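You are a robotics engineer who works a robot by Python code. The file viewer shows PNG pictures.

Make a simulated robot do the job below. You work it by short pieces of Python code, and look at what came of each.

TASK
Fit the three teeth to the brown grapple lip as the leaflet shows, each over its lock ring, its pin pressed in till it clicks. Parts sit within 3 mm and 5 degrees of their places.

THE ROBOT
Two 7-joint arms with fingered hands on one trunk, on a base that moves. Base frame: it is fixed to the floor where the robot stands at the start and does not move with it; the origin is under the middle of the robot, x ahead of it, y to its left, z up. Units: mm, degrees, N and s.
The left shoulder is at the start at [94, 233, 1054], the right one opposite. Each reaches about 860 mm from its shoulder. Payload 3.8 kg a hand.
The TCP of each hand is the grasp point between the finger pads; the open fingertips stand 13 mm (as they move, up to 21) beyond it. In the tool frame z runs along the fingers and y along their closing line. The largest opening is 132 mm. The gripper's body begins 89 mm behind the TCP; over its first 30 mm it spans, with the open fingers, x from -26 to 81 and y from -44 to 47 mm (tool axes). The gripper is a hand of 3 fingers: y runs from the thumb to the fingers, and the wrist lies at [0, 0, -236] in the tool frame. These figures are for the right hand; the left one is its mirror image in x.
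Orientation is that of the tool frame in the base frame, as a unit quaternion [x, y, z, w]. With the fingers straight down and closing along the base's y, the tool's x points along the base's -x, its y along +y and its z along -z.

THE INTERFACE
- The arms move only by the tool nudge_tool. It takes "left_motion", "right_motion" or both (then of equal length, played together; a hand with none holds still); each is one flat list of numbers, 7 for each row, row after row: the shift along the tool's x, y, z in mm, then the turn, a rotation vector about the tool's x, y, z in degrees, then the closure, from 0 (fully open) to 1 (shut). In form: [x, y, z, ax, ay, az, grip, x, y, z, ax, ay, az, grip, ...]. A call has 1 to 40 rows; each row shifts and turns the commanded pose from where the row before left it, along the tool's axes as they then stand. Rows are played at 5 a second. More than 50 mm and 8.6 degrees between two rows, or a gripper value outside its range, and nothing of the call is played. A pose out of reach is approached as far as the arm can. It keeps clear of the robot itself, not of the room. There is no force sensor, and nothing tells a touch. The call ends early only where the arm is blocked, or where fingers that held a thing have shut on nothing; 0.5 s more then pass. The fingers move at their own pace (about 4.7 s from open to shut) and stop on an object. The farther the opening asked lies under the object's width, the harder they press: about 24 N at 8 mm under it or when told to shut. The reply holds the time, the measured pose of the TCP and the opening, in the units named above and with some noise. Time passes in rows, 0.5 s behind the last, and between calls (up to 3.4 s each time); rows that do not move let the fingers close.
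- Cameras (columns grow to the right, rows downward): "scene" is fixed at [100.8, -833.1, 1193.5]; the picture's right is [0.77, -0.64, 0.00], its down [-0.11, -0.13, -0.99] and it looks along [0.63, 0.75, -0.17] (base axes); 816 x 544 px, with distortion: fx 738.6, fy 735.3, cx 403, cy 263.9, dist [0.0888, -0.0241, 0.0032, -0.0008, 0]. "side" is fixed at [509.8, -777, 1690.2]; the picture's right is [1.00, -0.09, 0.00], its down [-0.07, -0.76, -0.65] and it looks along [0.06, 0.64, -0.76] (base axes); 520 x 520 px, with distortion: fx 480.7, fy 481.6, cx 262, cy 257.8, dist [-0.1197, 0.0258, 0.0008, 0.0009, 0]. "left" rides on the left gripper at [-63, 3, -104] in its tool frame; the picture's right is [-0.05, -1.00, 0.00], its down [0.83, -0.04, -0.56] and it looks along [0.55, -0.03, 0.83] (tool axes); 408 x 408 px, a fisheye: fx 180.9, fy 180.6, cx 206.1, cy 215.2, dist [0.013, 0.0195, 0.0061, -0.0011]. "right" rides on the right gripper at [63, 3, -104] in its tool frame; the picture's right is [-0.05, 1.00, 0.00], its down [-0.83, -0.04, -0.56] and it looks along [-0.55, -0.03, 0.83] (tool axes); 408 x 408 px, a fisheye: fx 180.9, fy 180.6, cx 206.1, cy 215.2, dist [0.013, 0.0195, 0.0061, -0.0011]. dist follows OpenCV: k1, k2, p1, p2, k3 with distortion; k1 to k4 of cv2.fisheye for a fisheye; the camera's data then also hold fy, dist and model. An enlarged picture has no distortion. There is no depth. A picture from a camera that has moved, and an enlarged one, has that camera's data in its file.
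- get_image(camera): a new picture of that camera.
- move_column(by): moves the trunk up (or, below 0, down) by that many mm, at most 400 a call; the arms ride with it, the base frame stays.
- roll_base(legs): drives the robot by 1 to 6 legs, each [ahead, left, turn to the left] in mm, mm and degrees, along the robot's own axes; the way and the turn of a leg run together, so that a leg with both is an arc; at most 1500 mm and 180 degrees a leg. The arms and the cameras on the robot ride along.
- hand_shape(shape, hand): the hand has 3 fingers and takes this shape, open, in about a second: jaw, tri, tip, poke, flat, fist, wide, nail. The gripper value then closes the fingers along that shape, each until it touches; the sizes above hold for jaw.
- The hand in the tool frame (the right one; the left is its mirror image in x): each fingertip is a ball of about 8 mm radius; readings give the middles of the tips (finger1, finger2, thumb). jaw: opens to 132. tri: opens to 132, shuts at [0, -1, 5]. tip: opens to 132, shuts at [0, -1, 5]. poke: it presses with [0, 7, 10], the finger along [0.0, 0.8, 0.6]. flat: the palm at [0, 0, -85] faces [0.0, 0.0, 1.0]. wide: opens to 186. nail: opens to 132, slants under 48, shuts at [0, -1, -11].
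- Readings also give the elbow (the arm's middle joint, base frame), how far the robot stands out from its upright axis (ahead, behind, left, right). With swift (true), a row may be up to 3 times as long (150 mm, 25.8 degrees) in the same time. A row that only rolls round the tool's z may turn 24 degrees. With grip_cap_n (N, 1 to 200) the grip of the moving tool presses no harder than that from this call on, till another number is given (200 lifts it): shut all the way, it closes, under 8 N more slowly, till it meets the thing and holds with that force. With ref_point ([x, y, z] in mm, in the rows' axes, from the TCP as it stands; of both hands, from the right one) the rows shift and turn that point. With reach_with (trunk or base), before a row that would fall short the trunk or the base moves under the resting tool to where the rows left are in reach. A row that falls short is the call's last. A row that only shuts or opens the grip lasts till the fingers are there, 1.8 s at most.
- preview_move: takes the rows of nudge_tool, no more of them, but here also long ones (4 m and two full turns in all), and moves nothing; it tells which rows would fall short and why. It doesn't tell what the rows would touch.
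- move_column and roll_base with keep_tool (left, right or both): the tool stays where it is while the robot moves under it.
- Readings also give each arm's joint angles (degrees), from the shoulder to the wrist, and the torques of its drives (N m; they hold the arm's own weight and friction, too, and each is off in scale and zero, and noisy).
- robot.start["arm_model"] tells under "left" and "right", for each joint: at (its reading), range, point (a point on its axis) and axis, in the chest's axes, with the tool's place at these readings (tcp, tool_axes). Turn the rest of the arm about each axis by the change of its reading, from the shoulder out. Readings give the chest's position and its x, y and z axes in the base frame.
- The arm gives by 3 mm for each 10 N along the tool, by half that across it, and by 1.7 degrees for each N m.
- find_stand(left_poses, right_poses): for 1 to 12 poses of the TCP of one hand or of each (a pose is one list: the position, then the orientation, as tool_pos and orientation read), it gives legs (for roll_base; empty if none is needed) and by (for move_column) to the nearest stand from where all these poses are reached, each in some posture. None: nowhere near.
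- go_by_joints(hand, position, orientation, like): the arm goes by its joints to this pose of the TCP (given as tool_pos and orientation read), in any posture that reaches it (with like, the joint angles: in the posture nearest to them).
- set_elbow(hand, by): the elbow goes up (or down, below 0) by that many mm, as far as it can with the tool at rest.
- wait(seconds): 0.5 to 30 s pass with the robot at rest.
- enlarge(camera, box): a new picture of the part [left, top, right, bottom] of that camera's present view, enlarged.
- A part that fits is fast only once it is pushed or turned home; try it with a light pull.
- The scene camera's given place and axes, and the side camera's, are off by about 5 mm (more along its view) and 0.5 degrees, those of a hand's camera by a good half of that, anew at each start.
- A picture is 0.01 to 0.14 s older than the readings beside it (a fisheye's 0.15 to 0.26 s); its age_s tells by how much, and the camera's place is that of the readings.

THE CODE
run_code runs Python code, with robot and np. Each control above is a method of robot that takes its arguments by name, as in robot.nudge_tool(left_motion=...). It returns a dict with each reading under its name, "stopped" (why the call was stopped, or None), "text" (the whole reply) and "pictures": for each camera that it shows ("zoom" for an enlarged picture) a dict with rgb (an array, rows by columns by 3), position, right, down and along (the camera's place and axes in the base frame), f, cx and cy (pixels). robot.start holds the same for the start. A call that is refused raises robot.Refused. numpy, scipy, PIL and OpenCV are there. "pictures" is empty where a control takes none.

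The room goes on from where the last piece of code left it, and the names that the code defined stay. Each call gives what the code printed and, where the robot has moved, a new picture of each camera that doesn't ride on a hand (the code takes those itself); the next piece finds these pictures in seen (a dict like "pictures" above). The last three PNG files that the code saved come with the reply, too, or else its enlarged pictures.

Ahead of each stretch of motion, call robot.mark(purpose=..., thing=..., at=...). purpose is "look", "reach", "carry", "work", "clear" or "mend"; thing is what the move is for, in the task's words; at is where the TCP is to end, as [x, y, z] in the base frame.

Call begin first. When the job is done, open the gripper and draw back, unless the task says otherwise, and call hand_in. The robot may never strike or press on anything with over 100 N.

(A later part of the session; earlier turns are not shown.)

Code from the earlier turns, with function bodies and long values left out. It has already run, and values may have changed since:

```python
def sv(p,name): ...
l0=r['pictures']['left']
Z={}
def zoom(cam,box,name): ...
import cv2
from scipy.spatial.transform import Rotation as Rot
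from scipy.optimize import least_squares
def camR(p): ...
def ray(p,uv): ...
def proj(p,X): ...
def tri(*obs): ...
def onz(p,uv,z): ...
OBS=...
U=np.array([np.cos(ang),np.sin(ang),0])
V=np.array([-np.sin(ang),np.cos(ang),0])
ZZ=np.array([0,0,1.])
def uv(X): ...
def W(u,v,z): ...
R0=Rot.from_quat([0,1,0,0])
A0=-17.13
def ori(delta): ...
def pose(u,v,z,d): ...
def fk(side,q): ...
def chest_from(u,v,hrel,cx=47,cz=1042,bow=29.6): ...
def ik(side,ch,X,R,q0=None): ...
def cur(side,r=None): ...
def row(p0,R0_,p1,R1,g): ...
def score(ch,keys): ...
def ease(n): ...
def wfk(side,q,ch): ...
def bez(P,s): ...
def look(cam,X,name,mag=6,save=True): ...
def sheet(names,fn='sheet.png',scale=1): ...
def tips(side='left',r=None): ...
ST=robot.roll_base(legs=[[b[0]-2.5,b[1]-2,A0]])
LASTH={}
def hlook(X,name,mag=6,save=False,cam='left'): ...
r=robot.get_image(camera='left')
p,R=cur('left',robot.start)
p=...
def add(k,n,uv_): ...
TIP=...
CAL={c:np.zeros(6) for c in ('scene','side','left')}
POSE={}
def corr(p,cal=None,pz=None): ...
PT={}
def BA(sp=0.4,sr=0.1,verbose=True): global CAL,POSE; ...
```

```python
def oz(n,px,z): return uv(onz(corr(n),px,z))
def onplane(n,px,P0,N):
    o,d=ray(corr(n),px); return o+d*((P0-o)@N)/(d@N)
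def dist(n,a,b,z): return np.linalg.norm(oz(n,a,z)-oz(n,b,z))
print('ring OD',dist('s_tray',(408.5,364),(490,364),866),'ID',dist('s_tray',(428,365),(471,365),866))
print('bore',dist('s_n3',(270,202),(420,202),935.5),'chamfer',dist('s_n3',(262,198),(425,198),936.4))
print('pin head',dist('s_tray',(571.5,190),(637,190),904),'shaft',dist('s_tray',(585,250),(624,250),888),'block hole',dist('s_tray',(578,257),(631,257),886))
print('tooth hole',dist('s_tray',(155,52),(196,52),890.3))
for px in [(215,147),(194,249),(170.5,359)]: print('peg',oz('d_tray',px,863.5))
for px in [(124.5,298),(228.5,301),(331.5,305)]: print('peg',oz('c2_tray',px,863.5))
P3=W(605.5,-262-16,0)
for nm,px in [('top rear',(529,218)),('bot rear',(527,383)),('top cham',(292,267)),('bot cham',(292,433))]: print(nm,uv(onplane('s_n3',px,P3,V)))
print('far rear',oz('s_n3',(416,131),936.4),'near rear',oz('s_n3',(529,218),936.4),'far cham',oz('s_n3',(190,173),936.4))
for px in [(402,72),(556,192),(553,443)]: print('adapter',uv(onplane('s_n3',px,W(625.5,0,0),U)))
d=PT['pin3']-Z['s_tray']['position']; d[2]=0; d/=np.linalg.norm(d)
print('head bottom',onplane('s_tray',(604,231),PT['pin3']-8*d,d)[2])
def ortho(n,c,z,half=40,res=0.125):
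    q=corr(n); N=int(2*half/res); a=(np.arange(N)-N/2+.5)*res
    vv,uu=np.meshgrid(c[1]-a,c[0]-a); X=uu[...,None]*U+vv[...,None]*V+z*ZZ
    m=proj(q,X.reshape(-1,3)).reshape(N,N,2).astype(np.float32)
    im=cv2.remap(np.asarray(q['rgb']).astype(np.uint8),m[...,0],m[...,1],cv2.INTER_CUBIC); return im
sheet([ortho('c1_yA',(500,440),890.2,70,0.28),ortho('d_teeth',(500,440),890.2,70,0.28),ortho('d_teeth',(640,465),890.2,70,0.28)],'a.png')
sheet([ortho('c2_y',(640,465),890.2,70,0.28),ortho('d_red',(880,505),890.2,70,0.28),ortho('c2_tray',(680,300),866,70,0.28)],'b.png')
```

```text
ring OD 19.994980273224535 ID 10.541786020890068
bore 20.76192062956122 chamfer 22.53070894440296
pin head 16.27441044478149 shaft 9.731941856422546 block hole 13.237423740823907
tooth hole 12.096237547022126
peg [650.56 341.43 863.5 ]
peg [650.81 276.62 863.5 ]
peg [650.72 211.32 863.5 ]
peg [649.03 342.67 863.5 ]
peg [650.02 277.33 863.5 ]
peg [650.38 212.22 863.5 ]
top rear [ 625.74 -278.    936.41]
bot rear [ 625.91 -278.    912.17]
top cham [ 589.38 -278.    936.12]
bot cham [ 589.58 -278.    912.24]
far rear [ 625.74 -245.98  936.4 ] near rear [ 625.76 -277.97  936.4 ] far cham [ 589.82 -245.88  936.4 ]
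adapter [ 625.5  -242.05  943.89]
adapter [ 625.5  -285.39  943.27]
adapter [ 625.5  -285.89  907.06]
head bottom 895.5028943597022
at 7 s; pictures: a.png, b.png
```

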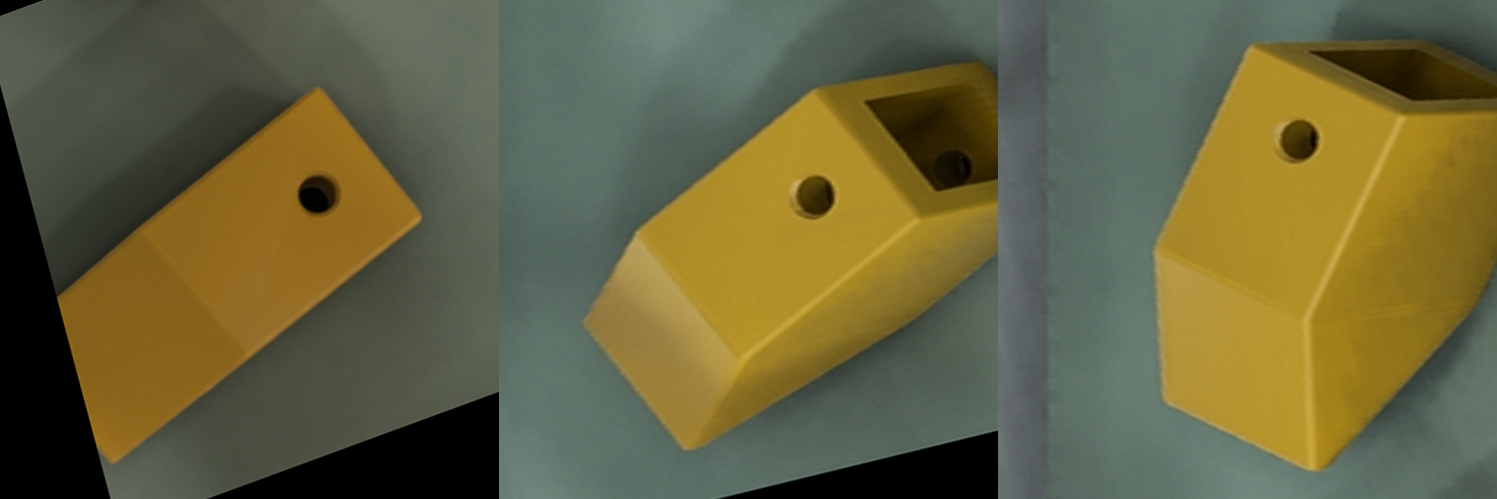

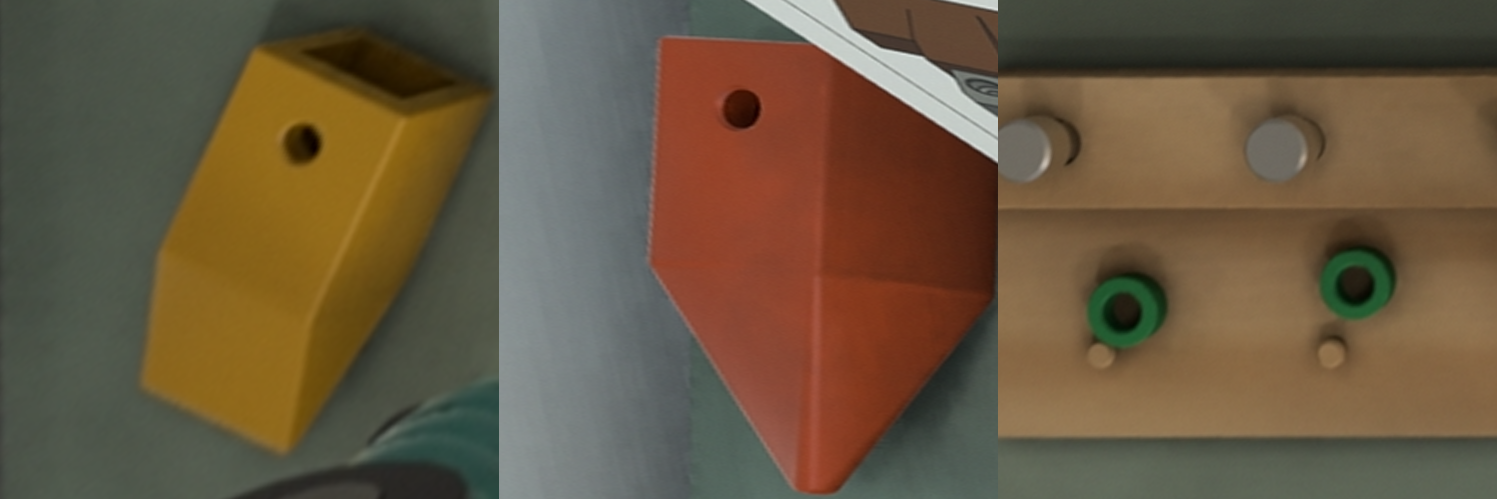

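```python
def G(gap): return float(np.clip(1-gap/132.,0,1))
CMD={'p':cur('left')[0],'R':cur('left')[1],'g':0.0}
def ypr(R):
    return (Rot.from_euler('z',-A0,degrees=True)*R*R0.inv()).as_euler('ZYX',degrees=True)
def rep():
    p,R=cur('left'); print('t',ST['t'],'stop',ST['stopped'],'tcp',uv(p),'ypr',ypr(R),'| meas-cmd',uv(p-CMD['p']),'gap',ST['left_finger_gap'],ST['left_fingertips'],'q',np.round(ST['left_joint angles']),'el',uv(np.array(ST['left_elbow'])).round(0))
def mkrows(poses):
    rows=[];pp,Rp=CMD['p'],CMD['R']
    for p1,R1,g in poses: rows+=row(pp,Rp,p1,R1,g); pp,Rp=np.array(p1,float),R1
    return [float(x) for x in rows]
def play(poses,check=True,**kw):
    global ST
    rows=mkrows(poses)
    if check:
        t=robot.preview_move(left_motion=rows)['text']
        if 'short' in t: print(t); raise RuntimeError('out of reach')
    ST=robot.nudge_tool(left_motion=rows,**kw)
    CMD.update(p=np.array(poses[-1][0],float),R=poses[-1][1],g=poses[-1][2]); rep()
    if ST['stopped']: print(ST['text'][:400])
def path(pts,R1=None,g=None,n=None,step=35,rad=40,gfrom=0.0,rspan=(0,1),p0=None,Ra=None):
    # smooth path through table-frame waypoints, corners rounded
    P=[CMD['p'] if p0 is None else p0]+[W(*x) for x in pts]; Ra=CMD['R'] if Ra is None else Ra; R1=Ra if R1 is None else R1; g=CMD['g'] if g is None else g
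    D=[P[0]]
    for i in range(1,len(P)-1):
        a=P[i-1]-P[i]; b=P[i+1]-P[i]; la,lb=np.linalg.norm(a),np.linalg.norm(b)
        ra=min(rad,la*0.5); rb=min(rad,lb*0.5)
        D+=[bez([P[i]+a/la*ra,P[i],P[i]+b/lb*rb],s) for s in np.linspace(0,1,12)]
    D=np.array(D+[P[-1]]); L=np.r_[0,np.cumsum(np.linalg.norm(np.diff(D,axis=0),axis=1))]
    rv=(Ra.inv()*R1).as_rotvec()
    if n is None: n=int(max(np.ceil(L[-1]/step),np.ceil(np.degrees(np.linalg.norm(rv))/(6.5*(rspan[1]-rspan[0]))),1))
    out=[]
    for s in ease(n):
        p=np.array([np.interp(s*L[-1],L,D[:,k]) for k in range(3)]); sr=np.clip((s-rspan[0])/(rspan[1]-rspan[0]),0,1)
        out.append((p,Ra*Rot.from_rotvec(rv*sr),g if s>=gfrom else CMD['g']))
    return out
def mark(purpose,thing,at): robot.mark(purpose=purpose,thing=thing,at=[float(x) for x in W(*at)])
mark('reach','lock ring',(669.5,208.5,871.5))
play(path([(669,208.5,1000),(669,208.5,905)],ori(0),G(30),n=17,rad=60))
look('scene',W(670,208,895),'h3_s',save=False); look('side',W(670,208,900),'h3_d',save=False); hlook(W(675,208,880),'h3_h',4)
sheet(['h3_s','h3_d','h3_h'],'a.png')
```

```text
t 11.2 stop None tcp [669.43 206.33 904.2 ] ypr [ 0.11 -0.11  0.02] | meas-cmd [ 0.43 -2.17 -0.8 ] gap 29.6 [[-12.2, 22.8, 4.1], [11.8, 23.0, 4.7], [0.2, -23.8, 3.9]] q [ 91.  79. -77.  97. -84.  80. -52.] el [ 420.  366. 1188.]
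at 11 s; pictures: scene, side, a.png
```

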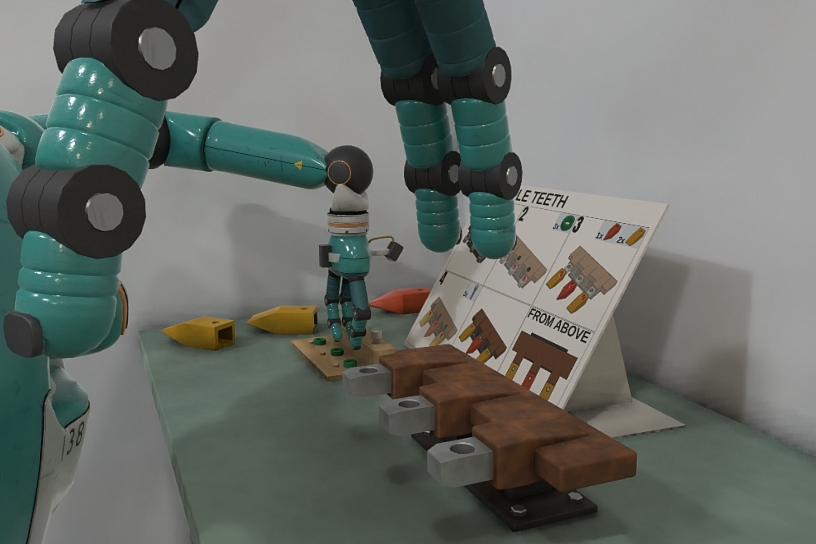

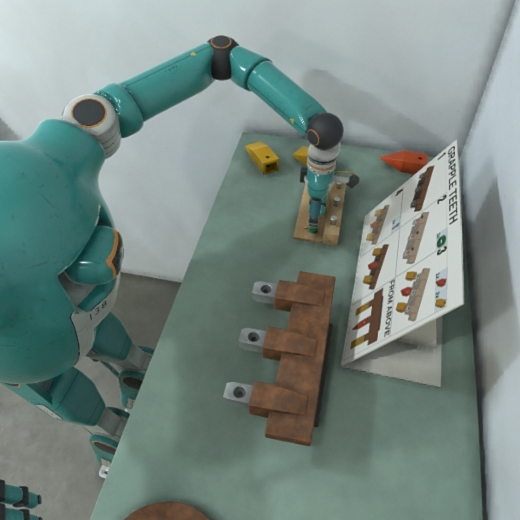

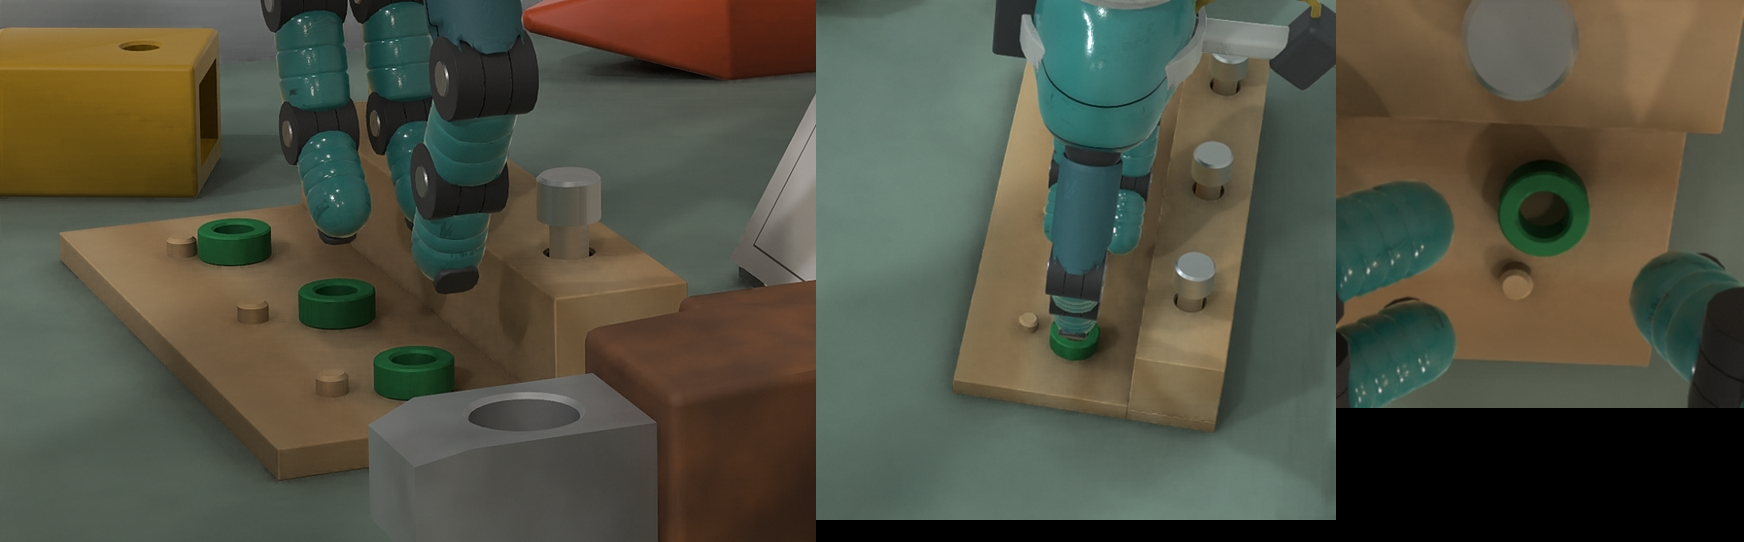

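```python
def circ(c,r,n=72,ax=None):
    a=np.linspace(0,2*np.pi,n,endpoint=False)
    if ax is None: e1,e2=U,V
    else:
        ax=ax/np.linalg.norm(ax); e1=np.cross(ax,[0.1,0.9,0.3]); e1/=np.linalg.norm(e1); e2=np.cross(ax,e1)
    return c+r*(np.cos(a)[:,None]*e1+np.sin(a)[:,None]*e2)
def over(n,curves=(),balls=True,sc=2,crop=None):
    q=corr(n); im=cv2.resize(np.asarray(q['rgb']).astype(np.uint8),None,fx=sc,fy=sc,interpolation=cv2.INTER_CUBIC)
    cs=[(c,(255,0,0)) for c in curves]
    if balls: cs+=[(circ(t,r,36,ax=t-q['position']),(255,255,0)) for t,r in zip(tips('left',q['ST']),(8.3,8.3,9))]
    for c,col in cs:
        for x in proj(q,c):
            if np.all(np.abs(x)<5000): cv2.circle(im,(int(round(((x[0]+.5)*sc-.5)*16)),int(round(((x[1]+.5)*sc-.5)*16))),16,col,-1,cv2.LINE_AA,4)
    if crop: im=im[int(crop[1]*sc):int(crop[3]*sc),int(crop[0]*sc):int(crop[2]*sc)]
    return im
cv=[circ(PT['ring3'],9.5),circ(PT['ring3'],5.3,30),circ(PT['pin3'],7.2)]
sheet([over('h3_s',cv,crop=(250,100,620,420)),over('h3_h',cv)],'a.png')
p,R=cur('left'); print(R.inv().apply(Z['h3_h']['position']-p))
```

```text
[ -64.74    4.1  -105.27]
at 11 s; pictures: a.png
```

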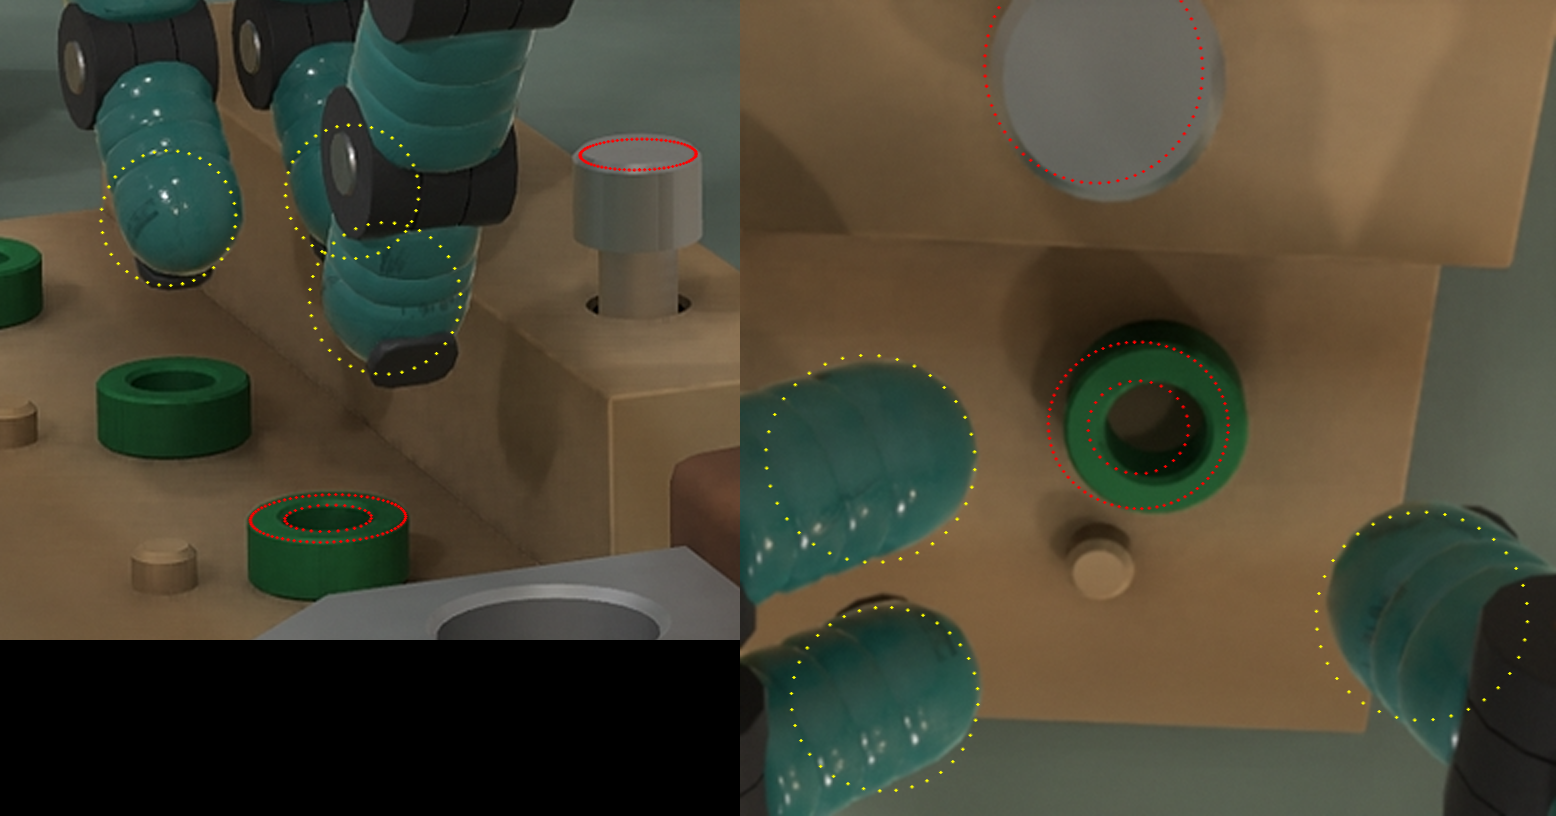

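```python
for k,x in dict(ring3=(208.3,214.2),pin3=(183.5,43.7),blockB=(385.3,132.8),trayB=(312.8,365.8)).items(): add(k,'h3_h',x)
TIP+=[('h3_h','left',0,(67.3,230.3)),('h3_h','left',1,(76.3,344.3)),('h3_h','left',2,(343.3,302.3)),('h3_s','left',1,(339,206.5)),('h3_d','left',0,(308,235))]
BA()
print(ST['robot x, y, heading'],ST['chest position'],ST['right_tool_pos'])
r=robot.preview_move(left_motion=[0,0,0,0,0,0,CMD['g']]); print(r['text'], r.keys()); print(tips())
cv=[circ(PT['ring3'],9.5),circ(PT['ring3'],5.3,30),circ(PT['pin3'],7.2)]
sheet([over('h3_s',cv,crop=(250,100,620,420)),over('h3_h',cv),over('h3_d',cv,crop=(190,130,420,400))],'a.png')
```

```text
cost 43.25577629282761 152
{'scene': array([ -5.65,  -2.56, -11.98,   0.46,  -0.34,  -0.37]), 'side': array([-2.36, -1.94, -2.4 , -0.01,  0.11,  0.01]), 'left': array([ 1.28, -0.81,  1.77, -0.1 , -0.06, -0.21])}
{1.8: array([-0.24, -0.06,  0.07,  0.08, -0.02, -0.05]), 7.4: array([ 0.17, -0.28, -0.37, -0.16, -0.06,  0.06]), 11.2: array([ 0.08,  0.23,  0.27,  0.07,  0.08, -0.02])}
[(('pin1', 'd_tray'), np.float64(1.7)), (('pin3', 'd_tray'), np.float64(1.8)), (('pin3', 'c2_tray'), np.float64(1.9)), (('blockC', 'd_tray'), np.float64(2.1)), (('blockC', 'c2_tray'), np.float64(2.0))]
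ring1 [662.58 333.85 865.94]
ring2 [669.97 268.56 866.  ]
ring3 [669.41 206.01 865.77]
pin1 [712.41 340.81 905.81]
pin2 [712.39 276.09 905.71]
pin3 [712.26 211.38 905.65]
blockA [694.89 375.92 886.33]
blockB [695.16 176.71 885.78]
blockC [729.68 176.9  885.81]
trayA [625.12 376.45 858.13]
trayB [625.14 176.58 857.82]
trayB0 [625.5  177.45 850.08]
n1 [604.83 -42.66 937.05]
n2 [ 604.82 -152.81  937.12]
n3 [ 604.72 -262.85  937.24]
n1tipR [578.71 -55.99 934.26]
n1tipL [578.71 -29.85 934.3 ]
n2tipR [ 578.89 -166.11  934.36]
n2tipL [ 578.75 -139.72  933.98]
n3tipR [ 578.63 -276.54  934.53]
n3tipL [ 578.66 -250.22  934.52]
n3tipRb [ 578.72 -276.45  916.56]
yAhole [514.28 420.35 890.27]
yBhole [669.57 449.52 889.88]
yA_c1 [508.51 390.82 889.74]
yA_c2 [544.53 419.7  890.15]
yA_c1b [508.81 394.28 849.98]
yA_t1 [437.02 481.26 870.82]
yB_c1 [677.72 420.73 888.71]
yB_c2 [697.29 462.9  889.38]
yB_c1b [677.83 422.24 850.46]
yB_t1 [574.73 470.72 869.91]
rhole [918.86 506.2  889.42]
rtip [814.03 511.16 870.13]
rsh1 [872.04 482.22 890.3 ]
rsh2 [876.01 530.55 889.5 ]
rc2 [939.85 530.72 888.55]
leafTL [ 937.28  279.25 1114.95]
leafTR [ 921.78 -140.38 1115.85]
leafBL [788.66 286.91 854.52]
[118.3, -173.5, -17.6] [132.8, -174.4, 1146.8] [204.6, -668.3, 1165.9]
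every row is in reach
left fingertips at the last pose, as now bent (base frame): [[718.0, 20.0, 900.0], [695.0, 27.0, 900.0], [693.0, -22.0, 901.0]] dict_keys(['stopped', 'text', 'every row is in reach', 'left fingertips at the last pose, as now bent (base frame)', 'pictures'])
[[718.85  18.23 900.13]
 [695.96  25.45 899.48]
 [693.35 -22.7  900.29]]
at 11 s; pictures: scene, side
```

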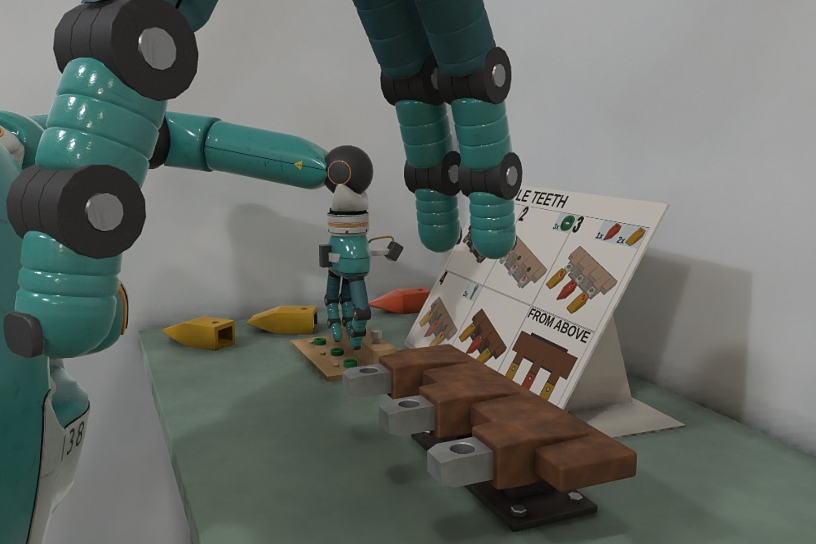

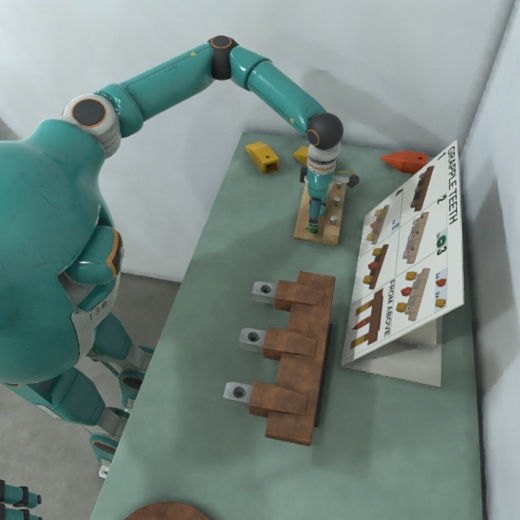

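```python
KEY='left fingertips at the last pose, as now bent (base frame)'
def cmd_pose():
    g=CMD['g']; f=lambda s: np.mean(robot.preview_move(left_motion=list(map(float,s))+[0,0,0,g])[KEY],axis=0)
    M=np.array([(f(e*1500)-f(-e*1500))/3000 for e in np.eye(3)]).T; R=Rot.from_matrix(M)
    ss=[np.array([1,1,1])*k/5 for k in range(5)]
    m=np.mean([f(R.inv().apply(s))-s for s in ss],axis=0)
    return m-R.apply(np.mean(ST['left_fingertips'],axis=0)),R
import time; t0=time.time(); pc,Rc=cmd_pose(); print(uv(pc),ypr(Rc),time.time()-t0)
CAMT=np.array([-64.1,3.5,-105.7])
def meas():
    p,R=cur('left'); q=robot.get_image(camera='left')['pictures']['left']; p2=q['position']-R.apply(CAMT); return (2*p+p2)/3
def sync(): CMD['p']=meas()
CMD['R']=Rc; sync(); print(uv(CMD['p']))
play(path([(669.3,207,871.5)],ori(0),n=4))
look('scene',W(670,208,880),'g3_s',save=False); hlook(W(670,208,866),'g3_h',4)
cv=[circ(PT['ring3'],9.5)]
sheet([over('g3_s',cv,crop=(250,120,620,440)),over('g3_h',cv)],'a.png')
```

```text
[668.61 207.47 904.95] [0.06 0.14 0.1 ] 2.783106565475464
[669.64 206.53 904.06]
t 12.7 stop None tcp [668.6  207.64 871.8 ] ypr [ 0.11 -0.11  0.02] | meas-cmd [-0.7   0.64  0.3 ] gap 29.6 [[-12.2, 22.8, 4.1], [11.8, 23.0, 4.7], [0.2, -23.8, 3.9]] q [ 88.  78. -78.  96. -86.  76. -52.] el [ 420.  363. 1179.]
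at 13 s; pictures: scene, side, a.png
```

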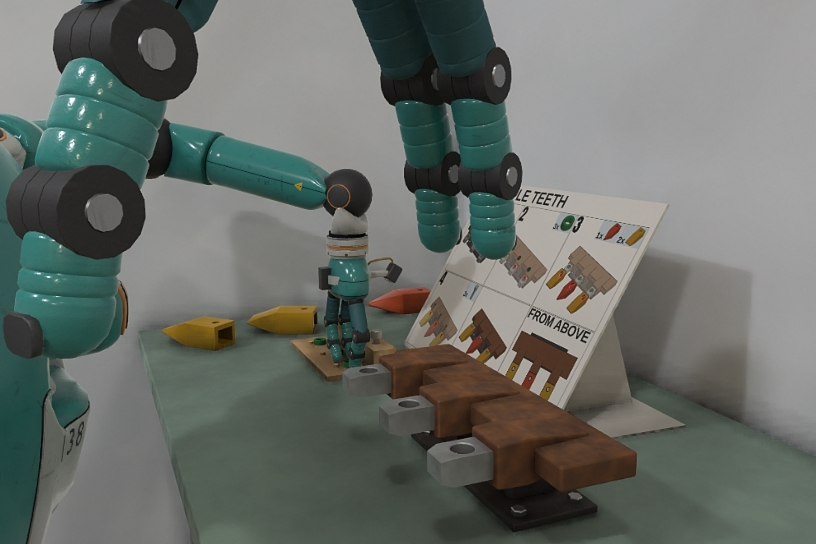

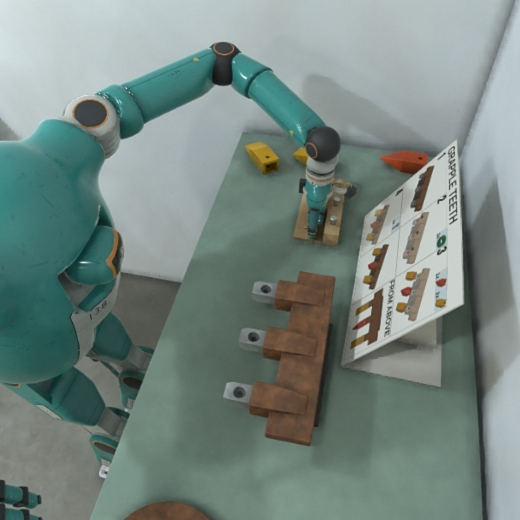

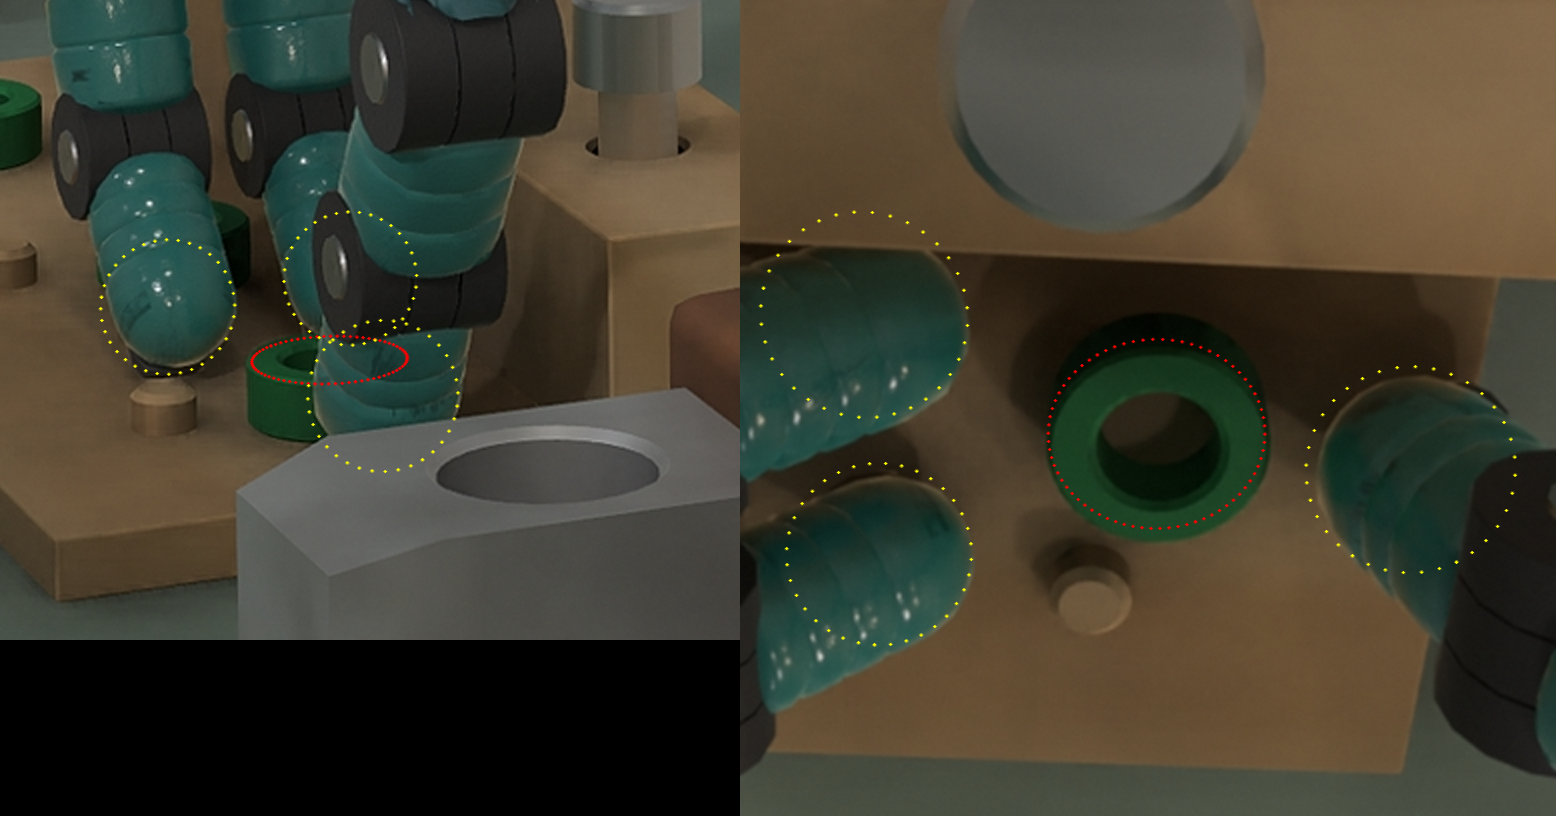

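```python
def here(du=0,dv=0,dz=0,g=None,R=None): return (CMD['p']+W(du,dv,dz),CMD['R'] if R is None else R,CMD['g'] if g is None else g)
play([here(0,0,-1,G(30)),here(0,0,-1,1.0)],check=False,grip_cap_n=8)
look('scene',W(670,208,880),'g3b_s',save=False); hlook(W(670,208,866),'g3b_h',4)
sheet([over('g3b_s',cv,crop=(250,120,620,440)),over('g3b_h',cv)],'a.png')
```

```text
t 14.5 stop None tcp [668.28 207.33 872.1 ] ypr [ 0.11 -0.13 -0.1 ] | meas-cmd [-1.02  0.33  1.6 ] gap 9.5 [[-12.5, 14.3, 5.1], [12.0, 11.1, 5.0], [0.7, -14.2, 4.4]] q [ 88.  78. -78.  96. -86.  76. -52.] el [ 422.  366. 1178.]
at 15 s; pictures: scene, side, a.png
```

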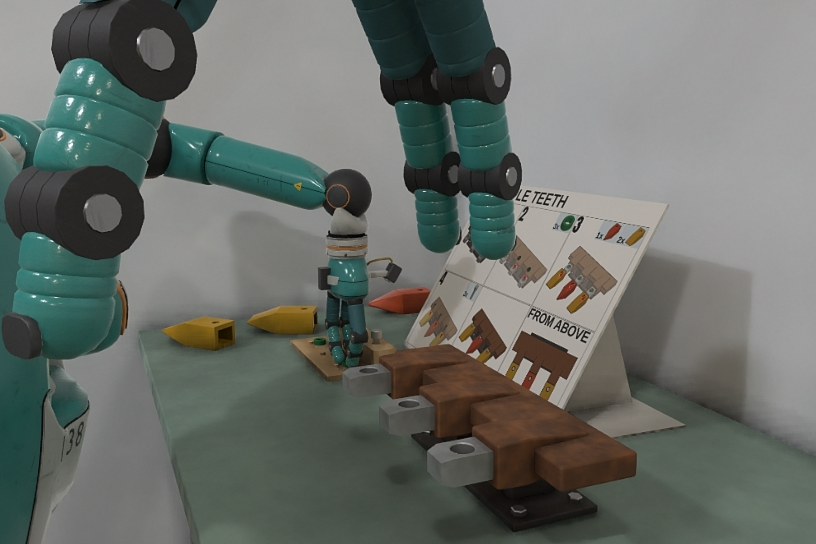

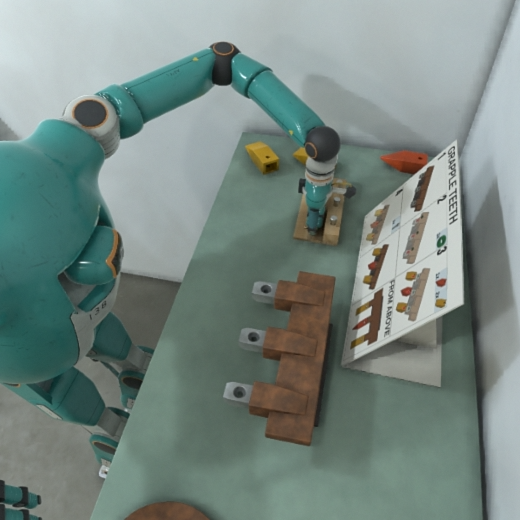

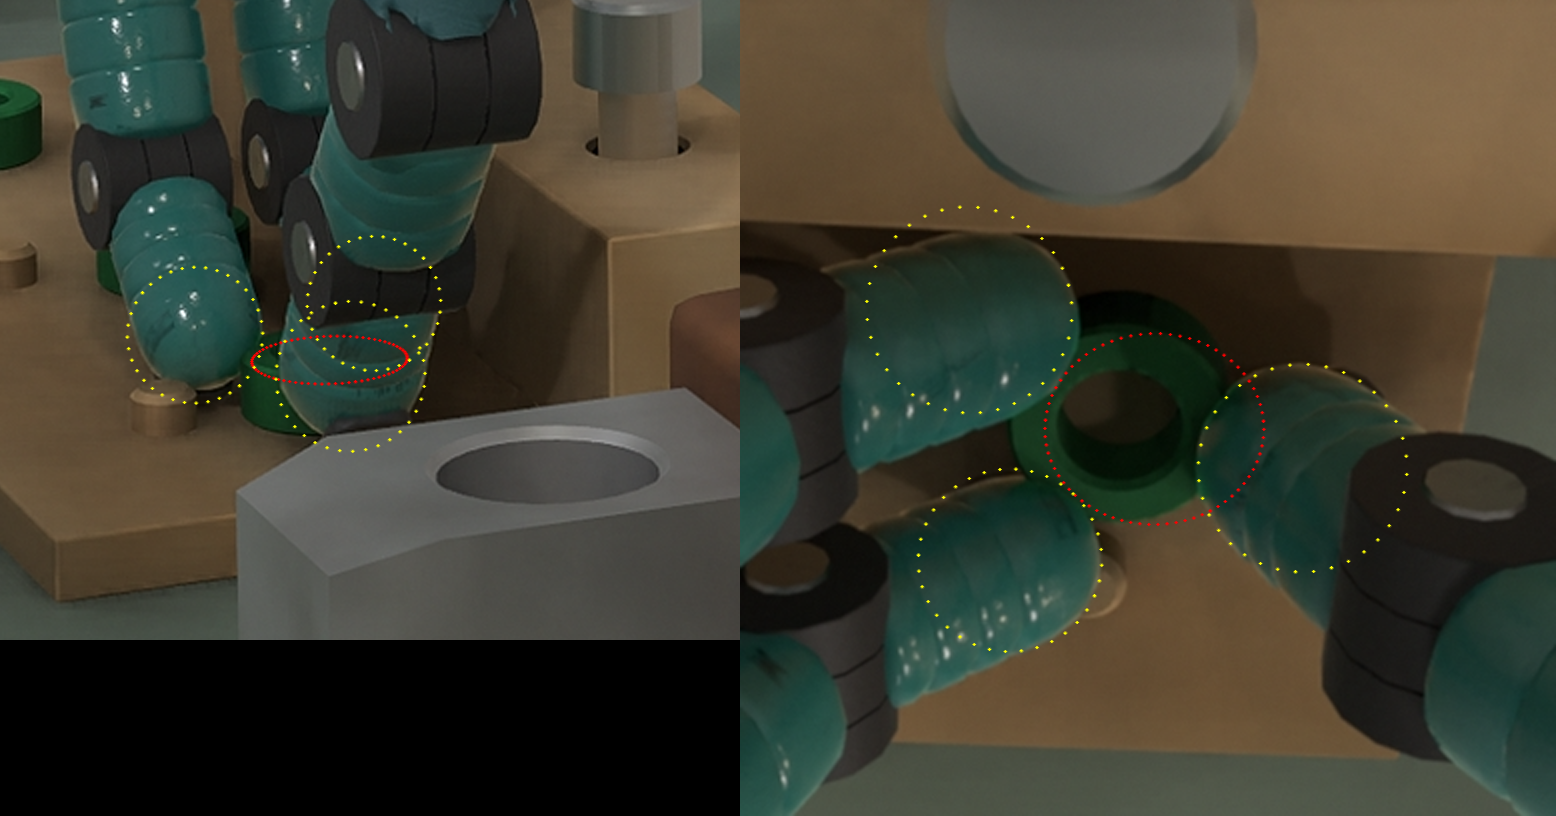

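```python
mark('carry','lock ring',(604.8,-43,952))
play([here(0,0,z) for z in (4,11,19,30,42)],check=False)
look('scene',cur('left')[0],'l3_s',save=False); hlook(cur('left')[0]-10*ZZ,'l3_h',5)
sheet([over('l3_s',crop=(230,120,600,440)),over('l3_h')],'a.png')
```

```text
t 15.9 stop None tcp [667.45 207.29 914.5 ] ypr [ 0.11 -0.11  0.02] | meas-cmd [-1.85  0.29  2.  ] gap 6.7 [[-12.5, 9.5, 3.2], [11.5, 7.8, 3.8], [0.1, -7.6, 2.8]] q [ 91.  80. -76.  97. -84.  81. -52.] el [ 417.  366. 1191.]
at 16 s; pictures: scene, side, a.png
```

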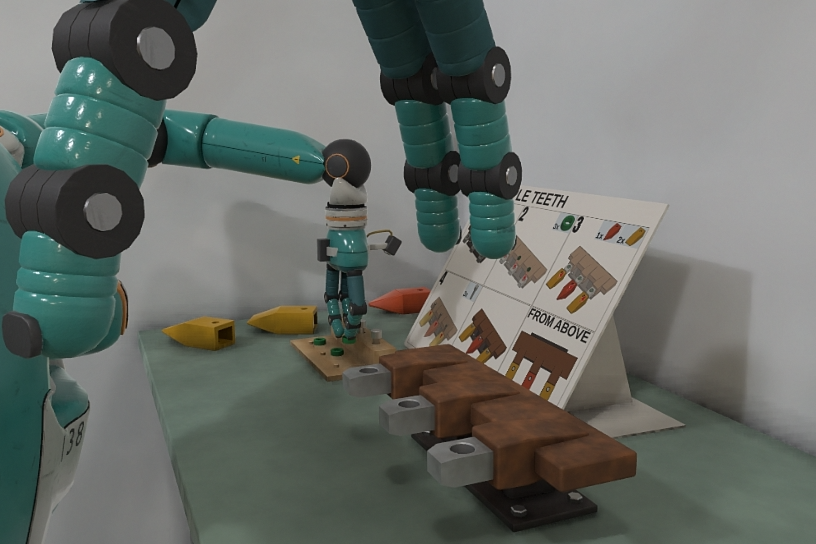

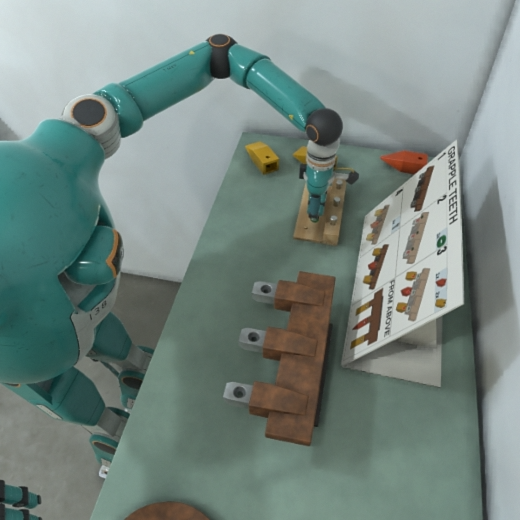

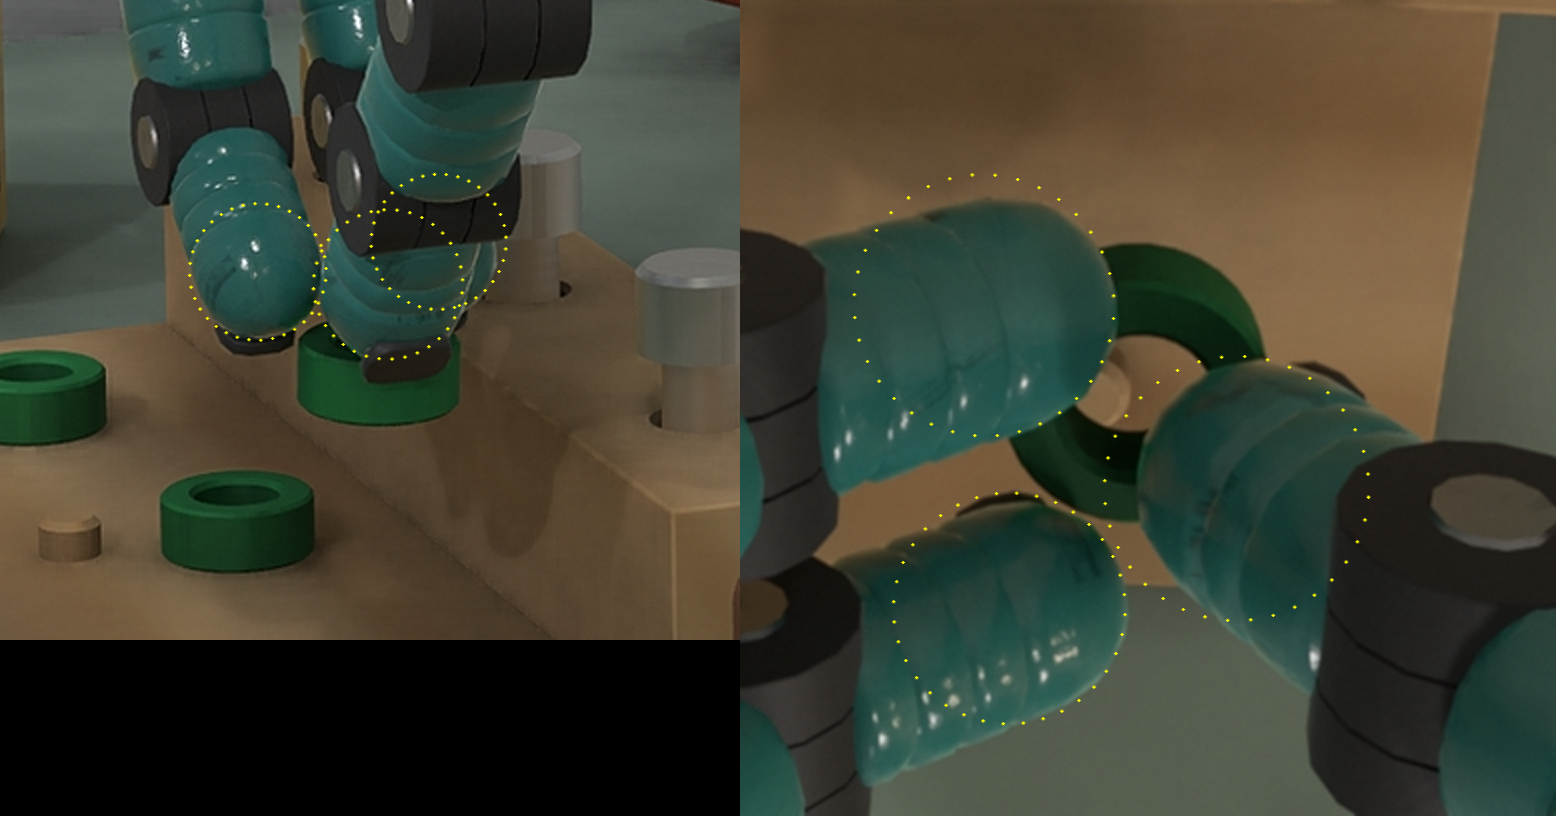

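```python
def ringpts(n,c,rad=16):
    q=corr(n); im=cv2.GaussianBlur(np.asarray(q['rgb']).astype(np.float32),(0,0),0.6); r,g,b=im[...,0],im[...,1],im[...,2]
    m=((r<0.80*g)&(b<0.70*g)&(g>10)).astype(np.uint8); m=cv2.morphologyEx(m,cv2.MORPH_OPEN,np.ones((3,3),np.uint8))
    bad=(((r<0.7*g)&(b>=0.74*g))|((im.max(2)<58)&(m==0)&(r<1.25*b))).astype(np.uint8); bad=cv2.morphologyEx(bad,cv2.MORPH_OPEN,np.ones((3,3),np.uint8)); bad=cv2.dilate(bad,np.ones((9,9),np.uint8))
    cs,_=cv2.findContours(m,cv2.RETR_LIST,cv2.CHAIN_APPROX_NONE); P=np.vstack([x[:,0] for x in cs])
    c0=proj(q,c)[0]; s=q['f']/((c-q['position'])@q['along'])
    P=P[(bad[P[:,1],P[:,0]]==0)&(np.linalg.norm(P-c0,axis=1)<rad*s)]
    return P.astype(float),s
def sdist(poly,P):
    poly=poly.astype(np.float32); return np.array([cv2.pointPolygonTest(poly,(float(x),float(y)),True) for x,y in P])
def ringcurves(c,ax): return [circ(c+3.7*ax,10,90,ax),circ(c-3.7*ax,10,90,ax),circ(c+3.3*ax,5.1,60,ax),circ(c-3.5*ax,5.1,60,ax)]
def fitring(names,c0):
    D=[(corr(n),)+ringpts(n,c0) for n in names]
    def f(x):
        c=x[:3]; ax=np.array([x[3],x[4],57.3]); ax/=np.linalg.norm(ax); cs=ringcurves(c,ax); r=[]
        for q,P,s in D:
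            pr=[proj(q,k) for k in cs]; P=P[::2]
            do=sdist(cv2.convexHull(np.vstack(pr[:2]).astype(np.float32)),P)-0.5
            di=np.minimum(sdist(pr[2],P),sdist(pr[3],P))+0.5
            r+=list((np.where(np.abs(do)<np.abs(di),do,di) if q['cam']!='scene' else do)/s)
        return np.r_[r,x[3:]*0.02]
    x=np.r_[c0,0,0]
    for fs in (1.0,0.25): s=least_squares(f,x,loss='cauchy',f_scale=fs,diff_step=None,jac=lambda x:np.array([(f(x+e*0.05)-f(x-e*0.05))/0.1 for e in np.eye(5)]).T); x=s.x
    ax=np.array([x[3],x[4],57.3]); ax/=np.linalg.norm(ax); print('ring',uv(x[:3]),'tilt',uv(ax)[:2]*57.3,'med res',np.median(np.abs(s.fun)),[len(d[1]) for d in D]); return x[:3],ax
p,R=cur('left')
c,ax=fitring(['l3_s','l3_h'],p+R.apply([-4,0,15]))
print('in tool',R.inv().apply(c-meas()))
sheet([over('l3_s',ringcurves(c,ax),False,crop=(230,120,600,440)),over('l3_h',ringcurves(c,ax),False)],'a.png')
```

```text
ring [667.57 206.3  898.13] tilt [12.41 -1.55] med res 0.2982378610671661 [189, 265]
in tool [-0.42 -0.74 15.59]
at 16 s; pictures: a.png
```

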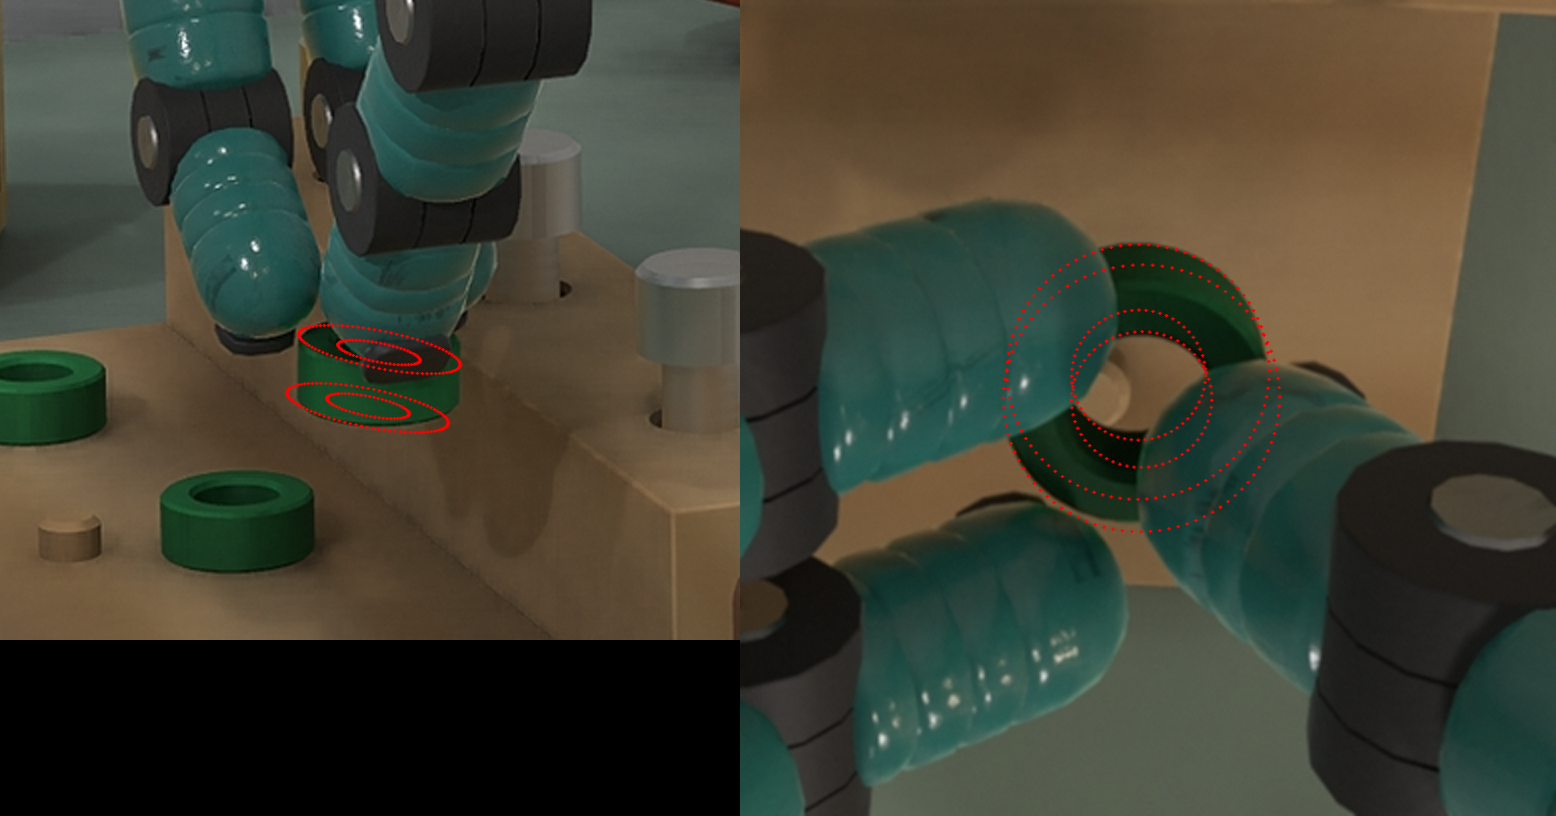

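```python
sync()
play(path([(655,180,980),(604.3,-42,990),(604.3,-42,962)],ori(0),step=24,rad=45))
look('scene',PT['n1']+10*ZZ,'p1_s',save=False); hlook(PT['n1']+5*ZZ,'p1_h',5); look('side',PT['n1']+10*ZZ,'p1_d',save=False)
cv=[circ(PT['n1'],11.25)]
sheet([over('p1_s',cv,False,crop=(240,110,600,430)),over('p1_h',cv,False)],'a.png'); sheet([over('p1_d',cv,False,crop=(130,100,400,400))],'b.png')
```

```text
t 18.9 stop None tcp [606.03 -41.23 960.8 ] ypr [0.11 0.   0.  ] | meas-cmd [ 1.73  0.77 -1.2 ] gap 6.5 [[-12.5, 9.5, 3.2], [11.5, 7.8, 3.8], [0.1, -7.6, 2.8]] q [106.  54. -76. 109. -82.  87. -12.] el [ 514.  243. 1206.]
at 19 s; pictures: scene, side, a.png, b.png
```

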